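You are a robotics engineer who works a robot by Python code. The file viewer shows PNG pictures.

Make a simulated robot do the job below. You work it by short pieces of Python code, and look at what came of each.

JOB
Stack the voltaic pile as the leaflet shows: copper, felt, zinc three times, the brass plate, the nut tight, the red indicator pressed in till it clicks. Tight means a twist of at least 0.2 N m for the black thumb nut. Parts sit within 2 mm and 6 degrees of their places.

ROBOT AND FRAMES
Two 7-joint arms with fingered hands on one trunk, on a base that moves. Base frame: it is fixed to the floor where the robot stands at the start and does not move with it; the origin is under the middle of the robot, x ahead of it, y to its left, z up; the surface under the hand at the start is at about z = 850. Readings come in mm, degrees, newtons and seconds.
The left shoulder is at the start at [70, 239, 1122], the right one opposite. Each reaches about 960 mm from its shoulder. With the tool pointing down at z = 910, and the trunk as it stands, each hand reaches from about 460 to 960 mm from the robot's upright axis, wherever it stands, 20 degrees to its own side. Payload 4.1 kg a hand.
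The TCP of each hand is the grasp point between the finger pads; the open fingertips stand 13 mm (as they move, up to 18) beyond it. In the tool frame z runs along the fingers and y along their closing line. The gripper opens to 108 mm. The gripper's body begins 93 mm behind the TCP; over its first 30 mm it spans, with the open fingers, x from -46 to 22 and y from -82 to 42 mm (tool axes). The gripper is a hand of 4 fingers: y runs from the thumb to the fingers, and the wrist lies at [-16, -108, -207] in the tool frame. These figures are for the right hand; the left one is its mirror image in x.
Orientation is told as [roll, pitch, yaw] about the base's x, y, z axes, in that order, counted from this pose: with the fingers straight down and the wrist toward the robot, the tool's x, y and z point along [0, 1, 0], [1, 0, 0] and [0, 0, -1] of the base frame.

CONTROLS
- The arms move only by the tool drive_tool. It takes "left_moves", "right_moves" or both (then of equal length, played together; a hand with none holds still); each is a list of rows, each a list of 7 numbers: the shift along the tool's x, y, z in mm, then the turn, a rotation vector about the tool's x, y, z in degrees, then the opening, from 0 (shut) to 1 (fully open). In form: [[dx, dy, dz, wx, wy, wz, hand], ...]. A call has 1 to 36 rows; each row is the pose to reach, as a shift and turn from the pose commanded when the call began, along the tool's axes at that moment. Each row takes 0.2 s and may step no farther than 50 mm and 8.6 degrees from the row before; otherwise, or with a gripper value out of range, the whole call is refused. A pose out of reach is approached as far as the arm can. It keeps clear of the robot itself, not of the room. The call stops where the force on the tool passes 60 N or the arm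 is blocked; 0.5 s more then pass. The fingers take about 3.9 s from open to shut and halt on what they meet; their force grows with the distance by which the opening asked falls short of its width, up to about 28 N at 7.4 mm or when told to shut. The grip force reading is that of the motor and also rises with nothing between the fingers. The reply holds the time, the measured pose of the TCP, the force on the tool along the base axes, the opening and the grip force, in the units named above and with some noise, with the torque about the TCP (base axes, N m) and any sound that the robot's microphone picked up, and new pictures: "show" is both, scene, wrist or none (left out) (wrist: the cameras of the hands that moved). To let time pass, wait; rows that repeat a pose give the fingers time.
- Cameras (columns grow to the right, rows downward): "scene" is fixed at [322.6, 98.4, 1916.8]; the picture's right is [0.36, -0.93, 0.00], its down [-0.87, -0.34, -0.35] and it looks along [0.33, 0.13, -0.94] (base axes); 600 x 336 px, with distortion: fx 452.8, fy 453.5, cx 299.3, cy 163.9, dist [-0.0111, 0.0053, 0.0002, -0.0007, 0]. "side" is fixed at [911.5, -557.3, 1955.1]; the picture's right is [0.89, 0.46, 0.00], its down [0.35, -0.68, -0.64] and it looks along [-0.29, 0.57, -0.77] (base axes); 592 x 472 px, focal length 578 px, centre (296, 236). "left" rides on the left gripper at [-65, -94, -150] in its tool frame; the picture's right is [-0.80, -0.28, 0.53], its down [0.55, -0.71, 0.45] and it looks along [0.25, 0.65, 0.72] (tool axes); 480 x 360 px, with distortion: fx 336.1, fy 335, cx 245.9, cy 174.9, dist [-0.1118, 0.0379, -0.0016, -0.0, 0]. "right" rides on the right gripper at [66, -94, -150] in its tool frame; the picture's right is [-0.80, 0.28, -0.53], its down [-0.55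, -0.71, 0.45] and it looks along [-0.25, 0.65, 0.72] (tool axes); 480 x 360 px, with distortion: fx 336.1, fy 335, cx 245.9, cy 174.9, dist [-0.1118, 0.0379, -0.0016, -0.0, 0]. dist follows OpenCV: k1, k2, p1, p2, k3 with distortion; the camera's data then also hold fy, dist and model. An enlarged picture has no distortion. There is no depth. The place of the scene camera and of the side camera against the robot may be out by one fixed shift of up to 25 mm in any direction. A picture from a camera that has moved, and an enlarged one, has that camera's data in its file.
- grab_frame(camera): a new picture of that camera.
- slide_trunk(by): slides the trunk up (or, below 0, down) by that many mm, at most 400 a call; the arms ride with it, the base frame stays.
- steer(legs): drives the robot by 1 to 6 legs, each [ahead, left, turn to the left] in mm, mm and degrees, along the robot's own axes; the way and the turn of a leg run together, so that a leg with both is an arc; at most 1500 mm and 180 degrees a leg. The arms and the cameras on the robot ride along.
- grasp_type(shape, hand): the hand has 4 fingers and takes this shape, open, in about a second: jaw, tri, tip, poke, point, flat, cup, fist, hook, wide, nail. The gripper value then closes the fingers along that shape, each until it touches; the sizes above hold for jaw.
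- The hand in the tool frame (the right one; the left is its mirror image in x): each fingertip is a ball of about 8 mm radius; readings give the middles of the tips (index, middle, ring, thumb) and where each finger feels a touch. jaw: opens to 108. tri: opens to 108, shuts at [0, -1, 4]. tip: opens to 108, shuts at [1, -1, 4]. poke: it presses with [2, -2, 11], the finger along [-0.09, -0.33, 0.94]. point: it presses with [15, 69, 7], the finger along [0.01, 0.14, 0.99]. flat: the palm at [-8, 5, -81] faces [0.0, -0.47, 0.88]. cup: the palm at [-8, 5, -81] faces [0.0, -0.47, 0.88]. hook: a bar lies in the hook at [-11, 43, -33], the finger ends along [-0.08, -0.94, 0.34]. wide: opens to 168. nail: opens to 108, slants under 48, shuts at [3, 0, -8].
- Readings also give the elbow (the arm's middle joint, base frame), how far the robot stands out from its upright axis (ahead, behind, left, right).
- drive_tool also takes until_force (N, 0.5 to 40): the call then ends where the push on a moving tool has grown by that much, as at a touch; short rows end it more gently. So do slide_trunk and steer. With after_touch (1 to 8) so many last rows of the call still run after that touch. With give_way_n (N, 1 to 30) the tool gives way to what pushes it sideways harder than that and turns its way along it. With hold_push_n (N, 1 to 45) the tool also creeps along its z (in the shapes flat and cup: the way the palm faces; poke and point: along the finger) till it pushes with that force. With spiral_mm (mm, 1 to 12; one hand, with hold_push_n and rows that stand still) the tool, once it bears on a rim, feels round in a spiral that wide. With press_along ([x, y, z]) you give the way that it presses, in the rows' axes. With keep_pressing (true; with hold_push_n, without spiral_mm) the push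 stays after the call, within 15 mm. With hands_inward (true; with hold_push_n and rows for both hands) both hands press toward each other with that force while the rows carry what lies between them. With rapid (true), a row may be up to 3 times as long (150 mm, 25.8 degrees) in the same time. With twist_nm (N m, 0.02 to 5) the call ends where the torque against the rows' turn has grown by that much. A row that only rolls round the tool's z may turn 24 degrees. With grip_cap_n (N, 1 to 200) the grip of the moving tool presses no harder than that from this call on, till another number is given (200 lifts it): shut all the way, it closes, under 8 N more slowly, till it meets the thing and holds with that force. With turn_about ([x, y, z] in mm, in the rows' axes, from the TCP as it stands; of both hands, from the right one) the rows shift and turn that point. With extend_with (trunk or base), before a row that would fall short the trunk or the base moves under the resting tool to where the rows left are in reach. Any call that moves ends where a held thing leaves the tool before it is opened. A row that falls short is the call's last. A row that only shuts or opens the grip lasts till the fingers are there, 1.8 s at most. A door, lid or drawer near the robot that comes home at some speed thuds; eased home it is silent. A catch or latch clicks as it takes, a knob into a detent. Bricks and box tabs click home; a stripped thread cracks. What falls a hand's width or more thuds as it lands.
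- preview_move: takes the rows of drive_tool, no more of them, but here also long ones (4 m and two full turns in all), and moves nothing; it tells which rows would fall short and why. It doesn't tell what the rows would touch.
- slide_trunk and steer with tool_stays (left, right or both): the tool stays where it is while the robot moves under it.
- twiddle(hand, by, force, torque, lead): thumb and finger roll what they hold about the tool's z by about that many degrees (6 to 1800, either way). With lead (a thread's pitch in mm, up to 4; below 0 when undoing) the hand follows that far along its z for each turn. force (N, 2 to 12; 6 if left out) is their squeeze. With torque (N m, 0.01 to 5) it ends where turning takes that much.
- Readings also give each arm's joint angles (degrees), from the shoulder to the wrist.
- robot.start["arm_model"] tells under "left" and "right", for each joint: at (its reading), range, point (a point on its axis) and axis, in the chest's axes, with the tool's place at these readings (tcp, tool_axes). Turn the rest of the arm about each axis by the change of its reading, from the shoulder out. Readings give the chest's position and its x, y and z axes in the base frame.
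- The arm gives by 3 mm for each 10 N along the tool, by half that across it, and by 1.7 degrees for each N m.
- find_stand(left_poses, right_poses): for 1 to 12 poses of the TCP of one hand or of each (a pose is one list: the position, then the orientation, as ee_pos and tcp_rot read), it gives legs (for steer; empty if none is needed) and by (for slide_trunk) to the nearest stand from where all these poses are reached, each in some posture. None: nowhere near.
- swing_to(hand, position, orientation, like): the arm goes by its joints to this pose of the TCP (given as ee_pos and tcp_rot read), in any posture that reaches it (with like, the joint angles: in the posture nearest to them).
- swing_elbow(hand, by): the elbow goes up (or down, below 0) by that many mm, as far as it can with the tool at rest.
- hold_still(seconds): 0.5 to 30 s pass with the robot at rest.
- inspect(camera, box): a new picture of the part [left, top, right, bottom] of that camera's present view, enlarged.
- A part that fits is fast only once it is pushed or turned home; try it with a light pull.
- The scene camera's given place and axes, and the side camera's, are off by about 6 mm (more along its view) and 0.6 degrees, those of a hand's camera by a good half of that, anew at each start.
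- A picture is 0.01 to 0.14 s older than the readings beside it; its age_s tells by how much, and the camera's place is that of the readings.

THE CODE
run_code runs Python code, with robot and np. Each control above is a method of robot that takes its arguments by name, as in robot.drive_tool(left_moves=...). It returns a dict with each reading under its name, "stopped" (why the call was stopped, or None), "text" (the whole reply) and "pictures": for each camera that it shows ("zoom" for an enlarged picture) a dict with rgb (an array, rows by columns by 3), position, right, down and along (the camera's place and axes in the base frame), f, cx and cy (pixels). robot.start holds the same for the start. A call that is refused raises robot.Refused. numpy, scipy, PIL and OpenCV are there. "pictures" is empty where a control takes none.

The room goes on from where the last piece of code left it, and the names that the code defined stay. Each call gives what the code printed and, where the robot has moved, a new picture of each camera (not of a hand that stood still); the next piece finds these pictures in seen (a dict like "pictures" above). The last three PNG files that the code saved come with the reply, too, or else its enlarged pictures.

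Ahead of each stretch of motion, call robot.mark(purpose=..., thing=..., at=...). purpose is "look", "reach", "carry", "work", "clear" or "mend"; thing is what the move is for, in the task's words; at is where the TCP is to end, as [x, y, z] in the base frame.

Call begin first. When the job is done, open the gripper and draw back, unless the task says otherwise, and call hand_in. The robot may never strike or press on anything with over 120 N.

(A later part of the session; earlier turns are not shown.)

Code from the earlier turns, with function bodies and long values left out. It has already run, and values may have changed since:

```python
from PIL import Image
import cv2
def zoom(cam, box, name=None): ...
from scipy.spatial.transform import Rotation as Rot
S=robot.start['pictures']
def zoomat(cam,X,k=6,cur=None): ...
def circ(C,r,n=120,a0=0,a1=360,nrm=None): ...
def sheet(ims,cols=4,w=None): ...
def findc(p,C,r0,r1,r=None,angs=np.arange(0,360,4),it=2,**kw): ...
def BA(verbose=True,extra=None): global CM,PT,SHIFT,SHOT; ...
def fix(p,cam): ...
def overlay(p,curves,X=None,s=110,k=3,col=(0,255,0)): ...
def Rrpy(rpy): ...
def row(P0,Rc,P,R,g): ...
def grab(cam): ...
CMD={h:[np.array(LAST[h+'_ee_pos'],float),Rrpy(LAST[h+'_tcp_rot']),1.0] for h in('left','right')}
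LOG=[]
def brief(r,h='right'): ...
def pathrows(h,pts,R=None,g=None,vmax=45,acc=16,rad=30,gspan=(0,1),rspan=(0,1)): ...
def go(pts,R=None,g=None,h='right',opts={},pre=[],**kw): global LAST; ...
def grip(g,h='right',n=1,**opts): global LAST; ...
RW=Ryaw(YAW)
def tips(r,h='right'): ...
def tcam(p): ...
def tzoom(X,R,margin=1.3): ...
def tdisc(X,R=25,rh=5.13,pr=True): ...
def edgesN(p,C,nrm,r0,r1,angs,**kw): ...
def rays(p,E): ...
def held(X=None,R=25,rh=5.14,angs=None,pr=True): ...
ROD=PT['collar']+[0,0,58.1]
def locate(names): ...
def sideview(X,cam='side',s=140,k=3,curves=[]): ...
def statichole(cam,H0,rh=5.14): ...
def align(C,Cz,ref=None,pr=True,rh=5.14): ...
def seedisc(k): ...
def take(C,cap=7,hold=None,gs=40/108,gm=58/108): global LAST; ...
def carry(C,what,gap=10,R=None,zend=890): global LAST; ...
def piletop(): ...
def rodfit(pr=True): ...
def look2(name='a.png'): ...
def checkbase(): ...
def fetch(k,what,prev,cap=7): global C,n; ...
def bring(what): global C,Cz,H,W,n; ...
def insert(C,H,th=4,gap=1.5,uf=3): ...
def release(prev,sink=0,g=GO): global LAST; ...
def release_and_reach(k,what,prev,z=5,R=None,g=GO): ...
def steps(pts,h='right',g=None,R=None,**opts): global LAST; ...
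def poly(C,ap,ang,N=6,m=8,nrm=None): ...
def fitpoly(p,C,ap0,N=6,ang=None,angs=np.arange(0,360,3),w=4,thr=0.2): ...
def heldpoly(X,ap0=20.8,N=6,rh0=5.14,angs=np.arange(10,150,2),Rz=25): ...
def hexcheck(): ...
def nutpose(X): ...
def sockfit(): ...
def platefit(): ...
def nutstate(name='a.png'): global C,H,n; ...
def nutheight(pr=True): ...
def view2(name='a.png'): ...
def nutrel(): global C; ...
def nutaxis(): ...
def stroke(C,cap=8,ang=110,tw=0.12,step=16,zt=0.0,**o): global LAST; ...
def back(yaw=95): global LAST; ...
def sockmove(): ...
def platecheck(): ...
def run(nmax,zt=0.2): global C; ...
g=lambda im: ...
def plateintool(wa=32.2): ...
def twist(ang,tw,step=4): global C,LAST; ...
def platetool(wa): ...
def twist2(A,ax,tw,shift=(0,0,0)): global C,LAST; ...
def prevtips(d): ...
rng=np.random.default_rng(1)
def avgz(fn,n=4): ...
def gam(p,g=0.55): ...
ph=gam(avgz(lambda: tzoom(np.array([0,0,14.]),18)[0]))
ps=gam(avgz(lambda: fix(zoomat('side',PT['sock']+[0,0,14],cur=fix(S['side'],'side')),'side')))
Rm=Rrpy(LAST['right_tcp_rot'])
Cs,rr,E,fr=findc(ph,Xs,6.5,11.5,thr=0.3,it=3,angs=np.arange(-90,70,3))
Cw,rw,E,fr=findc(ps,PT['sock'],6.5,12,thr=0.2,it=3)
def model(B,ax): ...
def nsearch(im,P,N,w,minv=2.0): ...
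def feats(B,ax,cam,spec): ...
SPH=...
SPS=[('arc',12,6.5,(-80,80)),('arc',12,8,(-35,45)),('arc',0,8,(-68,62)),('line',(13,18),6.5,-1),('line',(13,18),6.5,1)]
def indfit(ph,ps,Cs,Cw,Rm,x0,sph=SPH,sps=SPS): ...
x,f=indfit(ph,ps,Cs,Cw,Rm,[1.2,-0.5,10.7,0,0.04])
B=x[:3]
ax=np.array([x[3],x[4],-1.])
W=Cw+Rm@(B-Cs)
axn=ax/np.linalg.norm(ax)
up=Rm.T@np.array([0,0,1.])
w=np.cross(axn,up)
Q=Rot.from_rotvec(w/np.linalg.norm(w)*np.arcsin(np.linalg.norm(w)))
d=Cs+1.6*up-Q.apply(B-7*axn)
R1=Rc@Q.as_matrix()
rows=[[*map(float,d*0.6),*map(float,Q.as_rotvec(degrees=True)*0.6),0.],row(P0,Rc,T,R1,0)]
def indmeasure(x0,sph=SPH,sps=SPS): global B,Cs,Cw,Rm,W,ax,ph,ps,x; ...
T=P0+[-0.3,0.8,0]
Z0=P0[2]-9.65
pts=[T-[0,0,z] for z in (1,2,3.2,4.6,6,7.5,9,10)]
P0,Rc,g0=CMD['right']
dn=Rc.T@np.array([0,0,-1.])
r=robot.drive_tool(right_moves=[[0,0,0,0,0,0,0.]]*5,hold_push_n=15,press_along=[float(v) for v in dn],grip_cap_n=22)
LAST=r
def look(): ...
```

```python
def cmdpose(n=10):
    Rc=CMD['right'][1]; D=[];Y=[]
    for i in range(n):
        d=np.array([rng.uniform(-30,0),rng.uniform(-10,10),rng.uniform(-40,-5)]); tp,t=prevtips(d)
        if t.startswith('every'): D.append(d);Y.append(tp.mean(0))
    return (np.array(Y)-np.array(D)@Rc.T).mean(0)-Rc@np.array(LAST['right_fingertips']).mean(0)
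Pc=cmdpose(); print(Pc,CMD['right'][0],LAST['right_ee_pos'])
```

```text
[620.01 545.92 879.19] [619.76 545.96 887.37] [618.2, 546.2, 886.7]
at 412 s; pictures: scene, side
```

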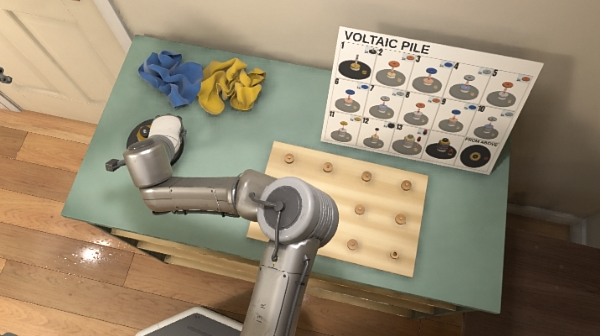

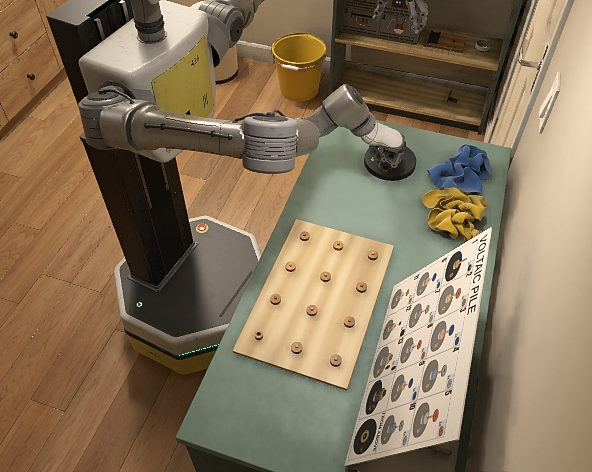

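```python
CMD['right'][0]=np.array([619.8,545.95,879.2]); P0=CMD['right'][0]
T=np.array([619.4,545.9,886.6])
r=steps([P0+(T-P0)*f for f in (0.45,0.8,1,1)]); look()
```

```text
t 413.1 stopped: None | ee_pos=[619.0, 545.9, 888.0] tcp_rot=[1.0, -3.3, 20.1] ft_force=[0.1, 1.3, 4.7] wrist_torque=[0.01, 0.03, 0.07] width=9.3 finger_force=21.8 fingertips=[[0.3, 11.8, 4.0], [-8.9, -2.7, -63.7], [-26.9, -4.0, -71.2], [0.3, -14.0, 3.9]]
   extra {'right_touch': [[1.4, 6.7, 4.1], None, None, [0.4, -7.6, 3.5]], "right joints allow a turn about the tool's z of": [90.0, -50.0]}
at 413 s; pictures: scene, side, a.png
```

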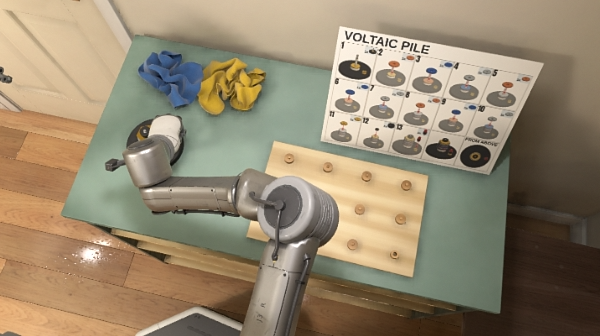

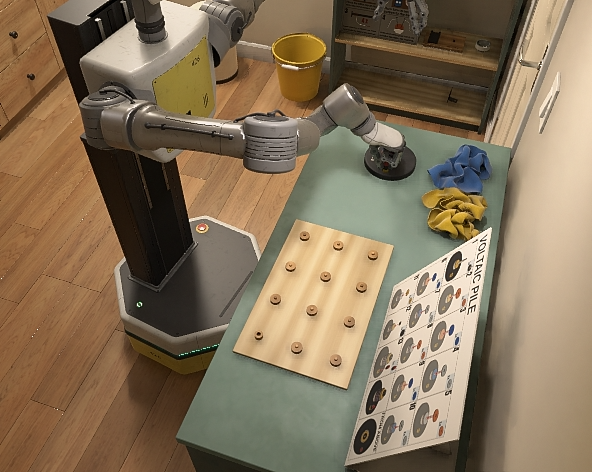

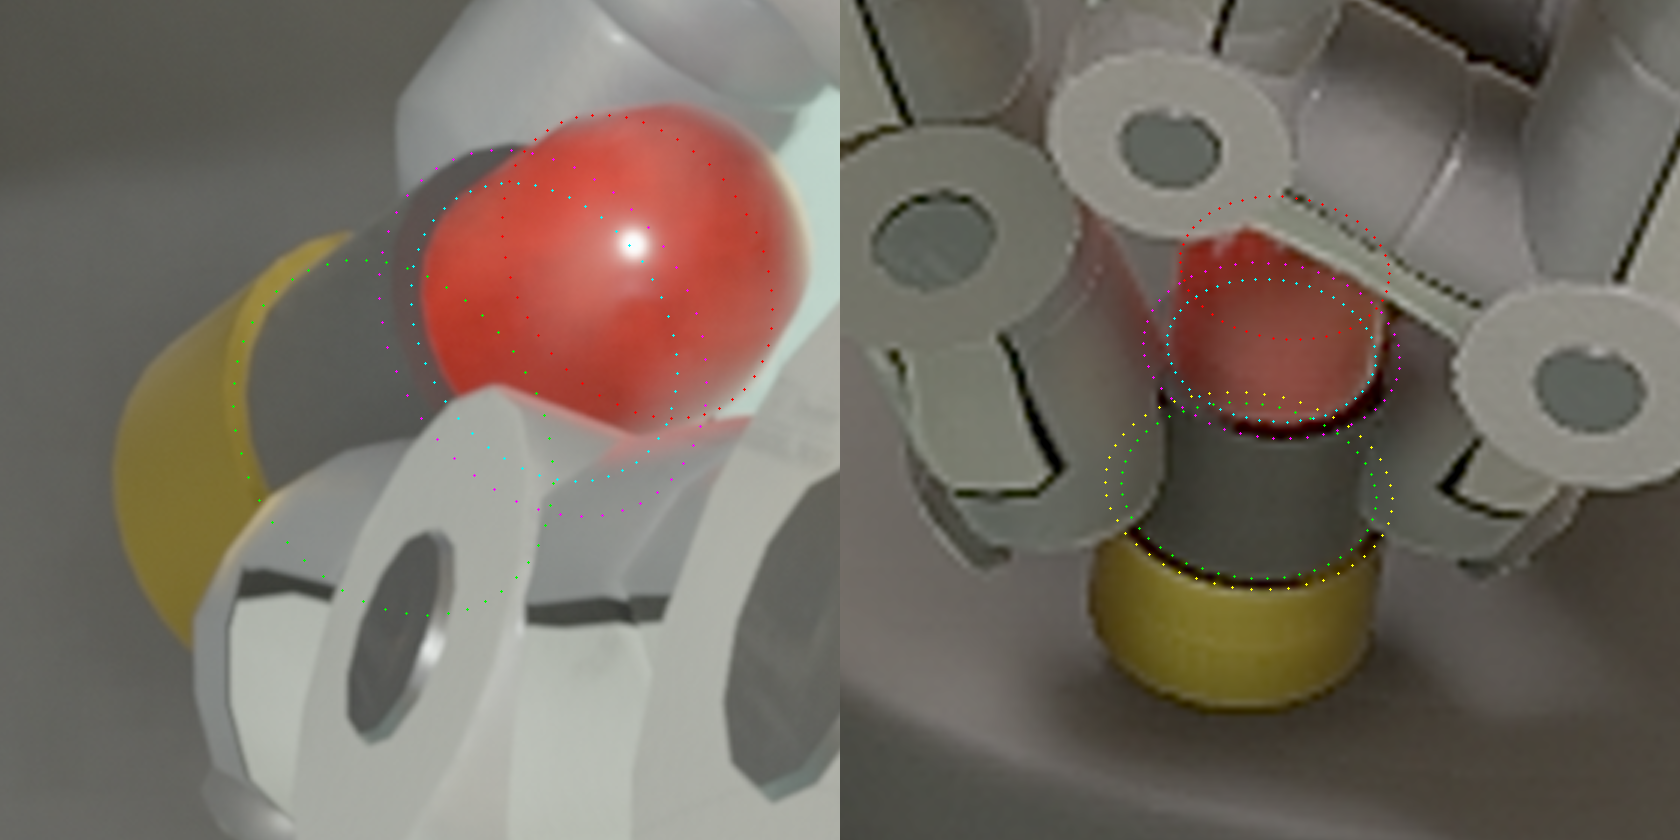

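```python
P0=CMD['right'][0]
r=steps([P0+[0,0,z] for z in (1.2,2.3,3.2,3.2,3.2)]); look()
```

```text
t 414.2 stopped: None | ee_pos=[617.8, 545.4, 888.4] tcp_rot=[1.0, -3.2, 20.1] ft_force=[2.1, 1.1, -1.2] wrist_torque=[-0.02, 0.03, 0.0] width=8.7 finger_force=21.6 fingertips=[[0.3, 11.8, 4.0], [-8.9, -2.7, -63.7], [-26.9, -4.0, -71.2], [0.1, -13.8, 3.8]]
   extra {'left_mean force': [0.13, 0.39, 0.13], 'right_mean force': [1.69, 1.04, -2.72], 'right_touch': [[1.2, 7.8, 4.0], None, None, [0.5, -8.0, 3.1]], "right joints allow a turn about the tool's z of": [100.0, -50.0]}
at 414 s; pictures: scene, side, a.png
```

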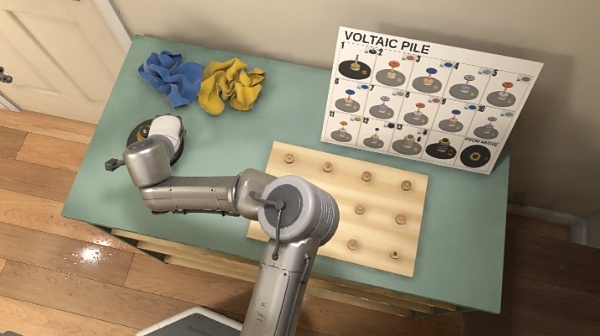

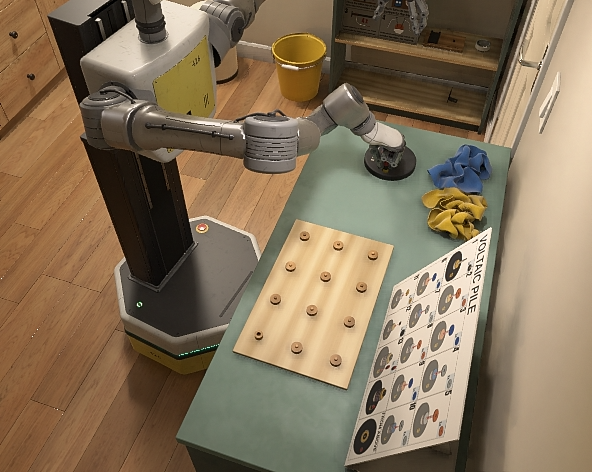

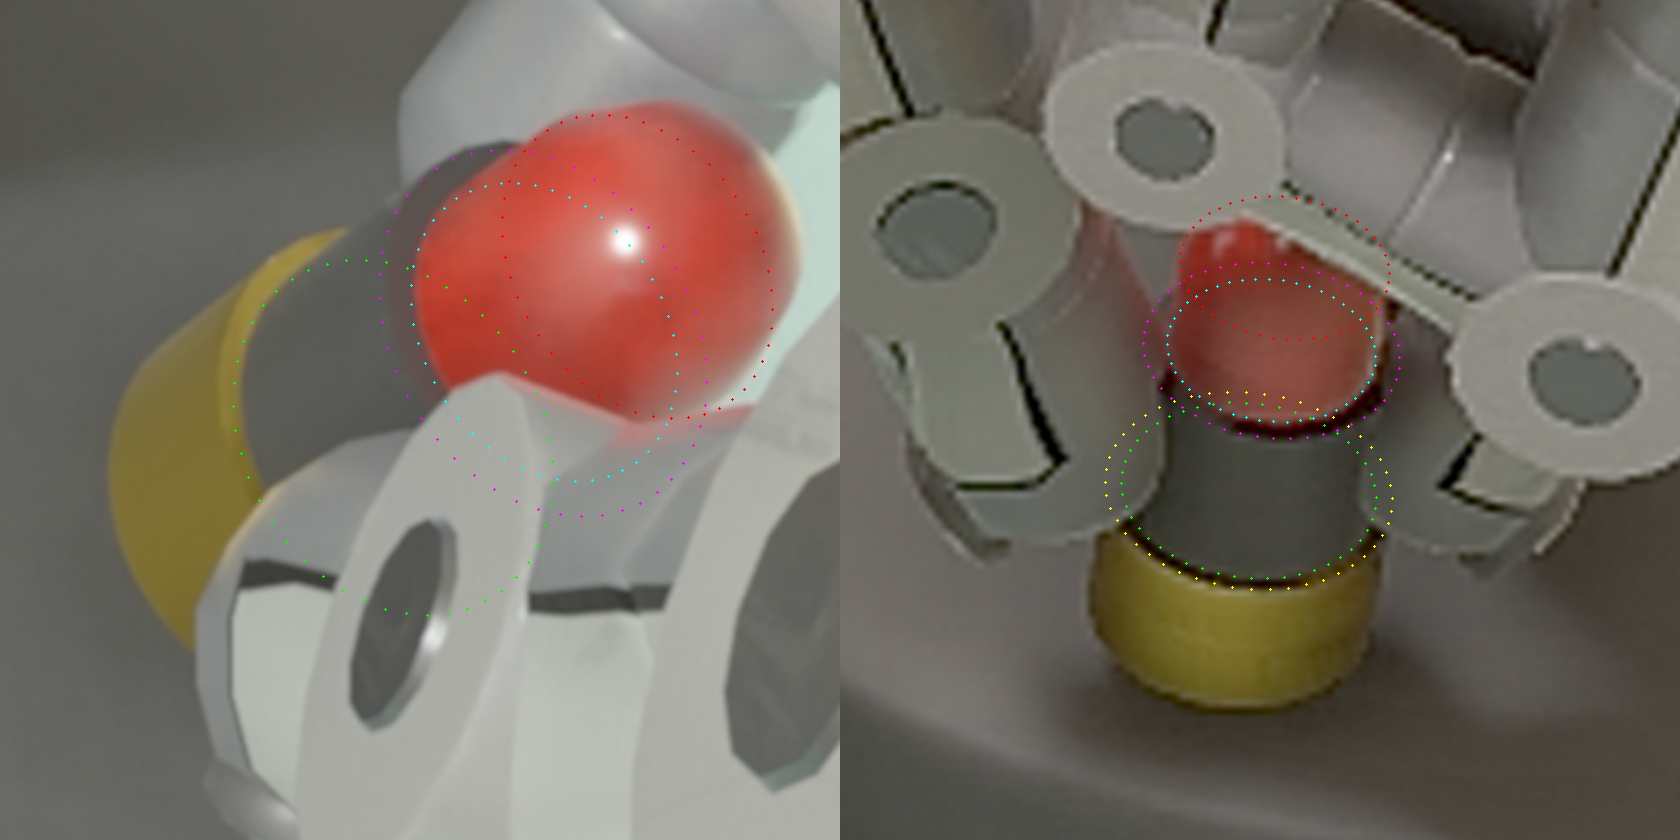

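```python
P0,Rc,g0=CMD['right']; END=[530.,220.,1040.]
robot.mark(purpose='clear',thing='red indicator',at=END)
pre=[[0,0,0,0,0,0,38/108]]
CMD['right'][2]=38/108
pts=[[P0[0],P0[1]-2,950],END]
rows,end=pathrows('right',pts,RW,1.0,rad=28,acc=12,rspan=(0.1,1),gspan=(0.03,1))
t=robot.preview_move(right_moves=pre+rows)['text']; print(t); assert t.startswith('every')
r=grip(38/108)
assert r['right_width']>30
r=go(pts,R=RW,g=1.0,rad=28,acc=12,rspan=(0.1,1),gspan=(0.03,1))
nutheight(); hexcheck()
C0=np.array([620.65,547.38,879.19]); M=(C0+ROD)/2-[0,0,8]
ims=[]
for cam in('side','scene'):
    pa=gam(avgz(lambda: fix(zoomat(cam,M,cur=fix(S[cam],cam)),cam)),0.8); ims.append(overlay(pa,[],M,150,3))
Image.fromarray(sheet(ims,2)).save('a.png')
```

```text
every row is in reach
right fingertips at the last pose, as now bent (base frame): [[541.0, 225.0, 1036.0], [531.0, 210.0, 1103.0], [536.0, 193.0, 1111.0], [518.0, 216.0, 1037.0]]
t 415.9 stopped: None | ee_pos=[618.5, 547.0, 889.1] tcp_rot=[1.0, -3.3, 20.1] ft_force=[0.0, 0.1, 0.0] wrist_torque=[-0.02, -0.01, -0.01] width=41.1 finger_force=0.1 fingertips=[[-0.2, 26.9, 3.9], [-9.9, -3.9, -51.5], [-26.3, -6.6, -60.2], [-2.6, -26.7, 3.3]]
   extra {'left_mean force': [-0.16, 0.08, 0.28], 'right_mean force': [0.61, 0.2, -0.65], "right joints allow a turn about the tool's z of": [90.0, -50.0]}
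t 419.1 stopped: None | ee_pos=[531.2, 218.0, 1039.9] tcp_rot=[0.3, -0.1, 20.2] ft_force=[0.0, -0.4, -0.7] wrist_torque=[-0.02, 0.01, 0.01] width=103.4 finger_force=0.0 fingertips=[[-0.3, 59.9, 3.0], [-9.6, -3.8, -51.2], [-26.3, -6.6, -60.2], [-7.4, -60.2, 1.6]]
   extra {"right joints allow a turn about the tool's z of": [10.0, -20.0]}
nut top over rod top -1.79 miss 0.2 angle 14.0 ap 12.58 88
scene plate [-0.82  0.15  0.  ] 20.8 angle 32.6 83
side plate [-0.34 -0.37  0.  ] 20.78 angle 33.0 74
at 419 s; pictures: scene, right, side, a.png
```

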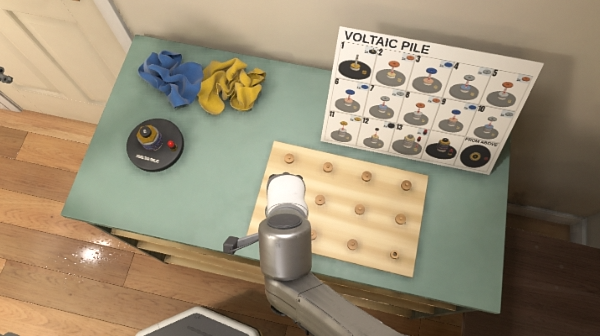

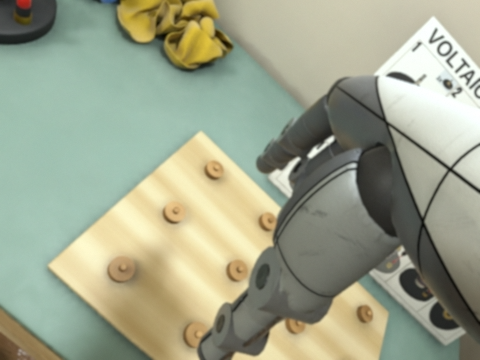

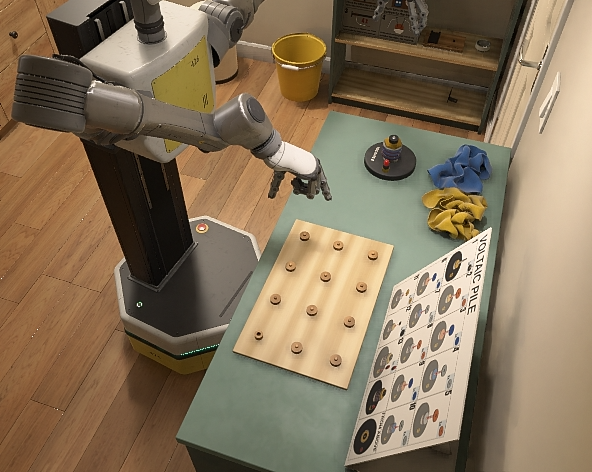

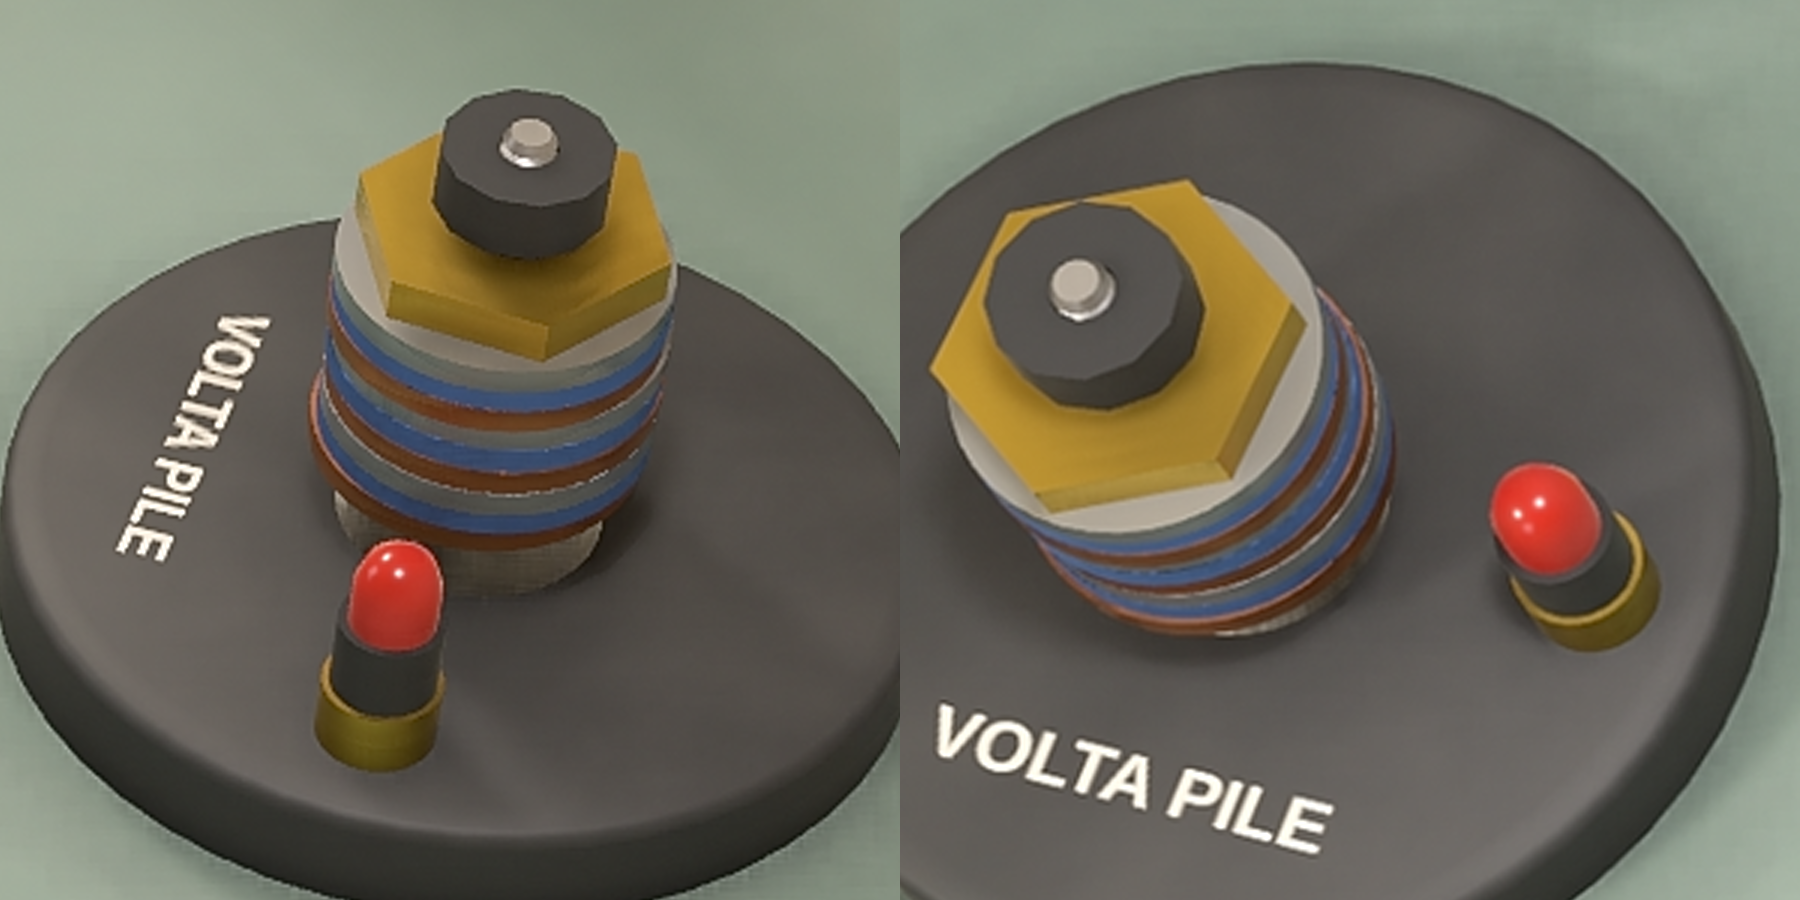

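```python
p=zoom('scene',[410,125,510,181]); Image.fromarray(overlay(p,[],k=2)).save('b.png')
pa=gam(avgz(lambda: fix(zoomat('side',M,cur=fix(S['side'],'side')),'side')),0.8)
cur=[circ(PT['collar']+[0,0,4*i],25,90) for i in (0,3,6,9)]+[np.concatenate(model(C0,[0,0,1])[:4])]
Image.fromarray(overlay(pa,cur,M,130,4)).save('a.png')
now=robot.grab_frame(camera='scene')['pictures']['scene']['rgb']; st=robot.start['pictures']['scene']['rgb']
Image.fromarray(cv2.resize(np.vstack([st,now]),None,fx=1.6,fy=1.6)).save('c.png')
```

```text
at 419 s; pictures: b.png, a.png, c.png
```

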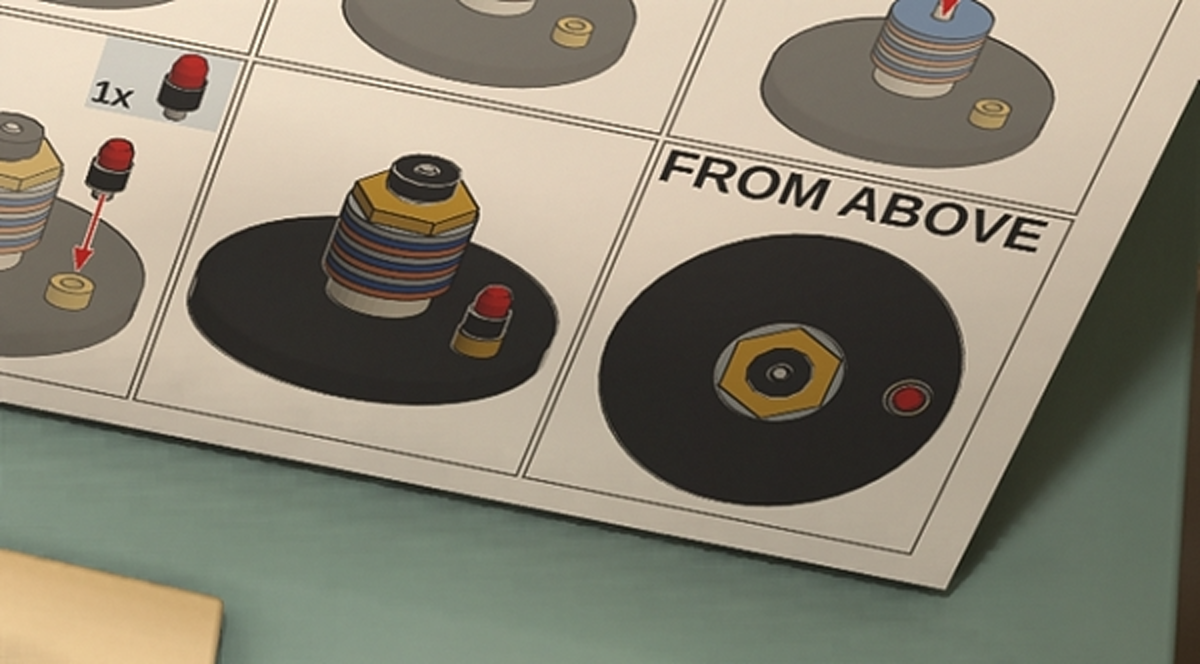

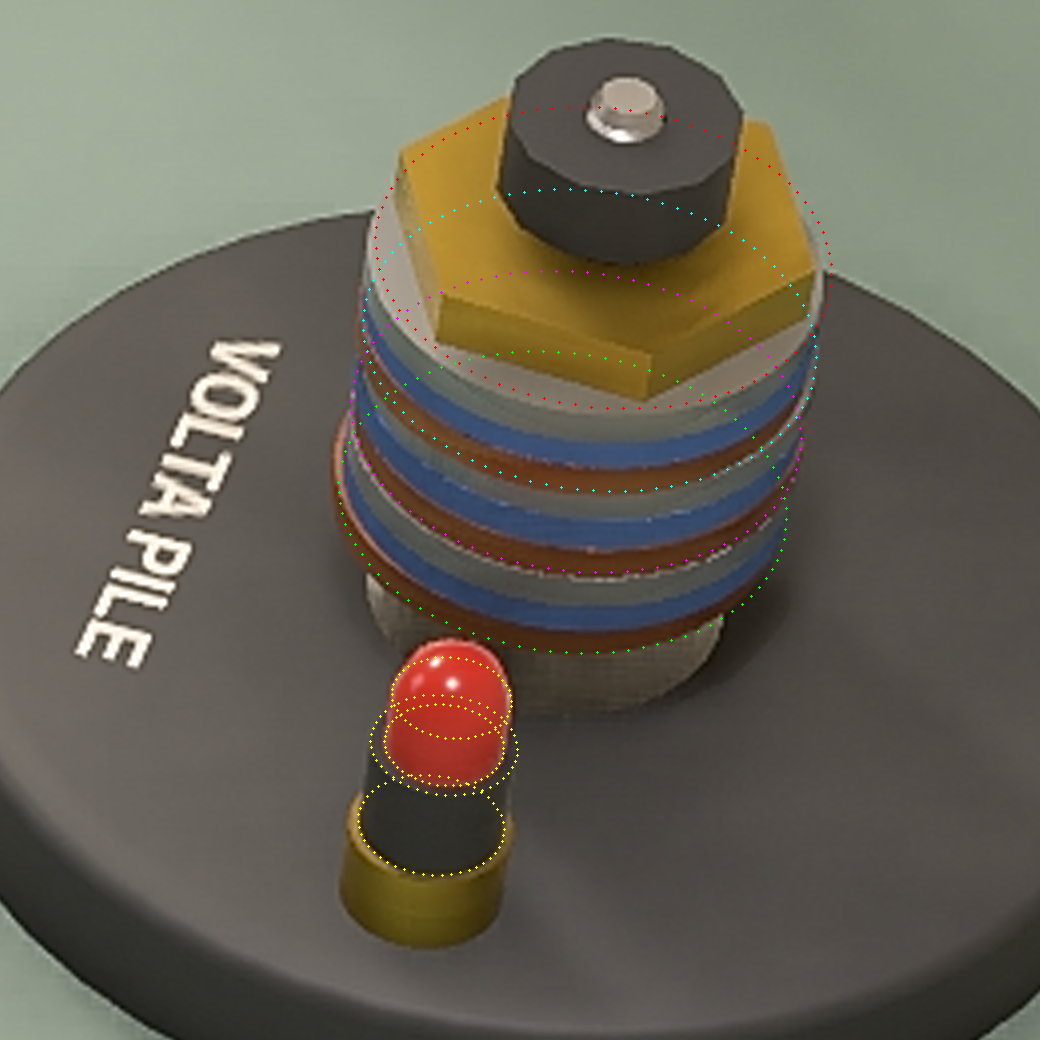

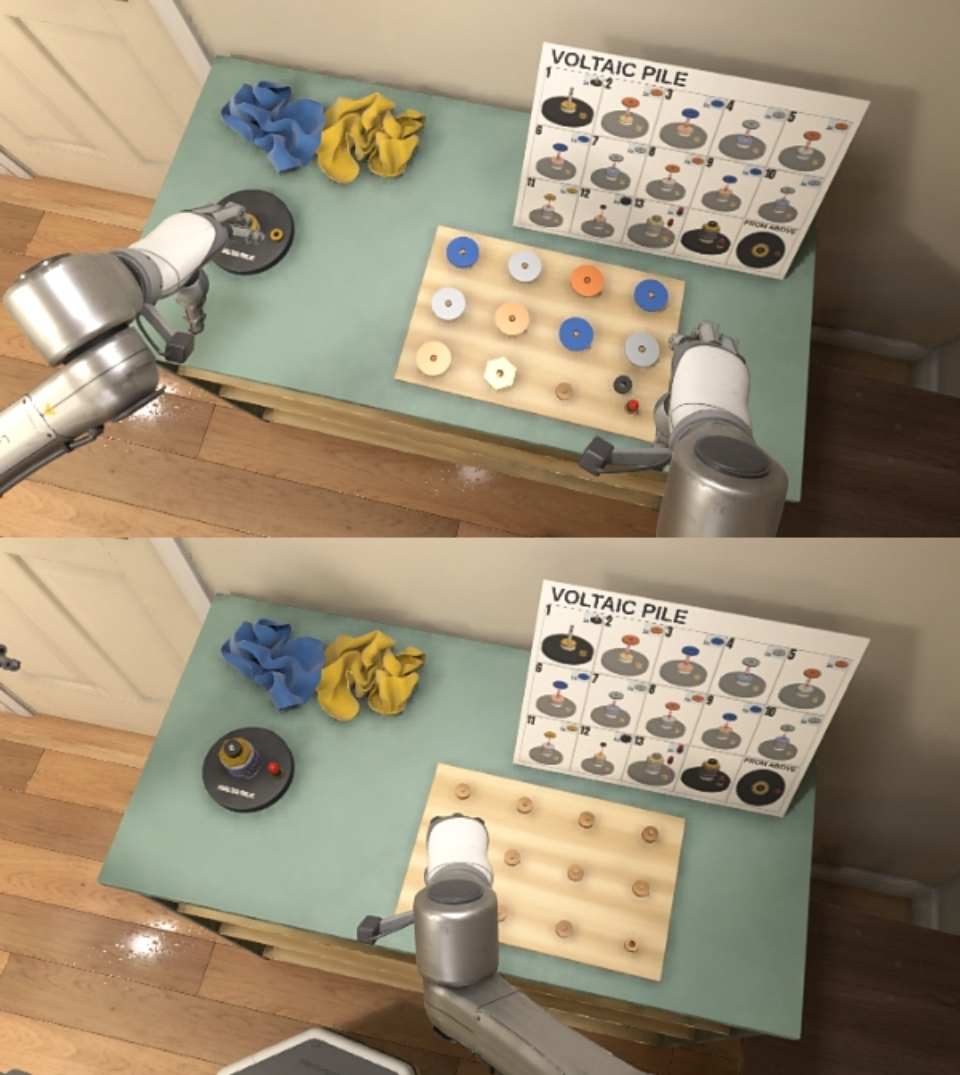

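Request:
hand_in()

```text
Handed in.
```

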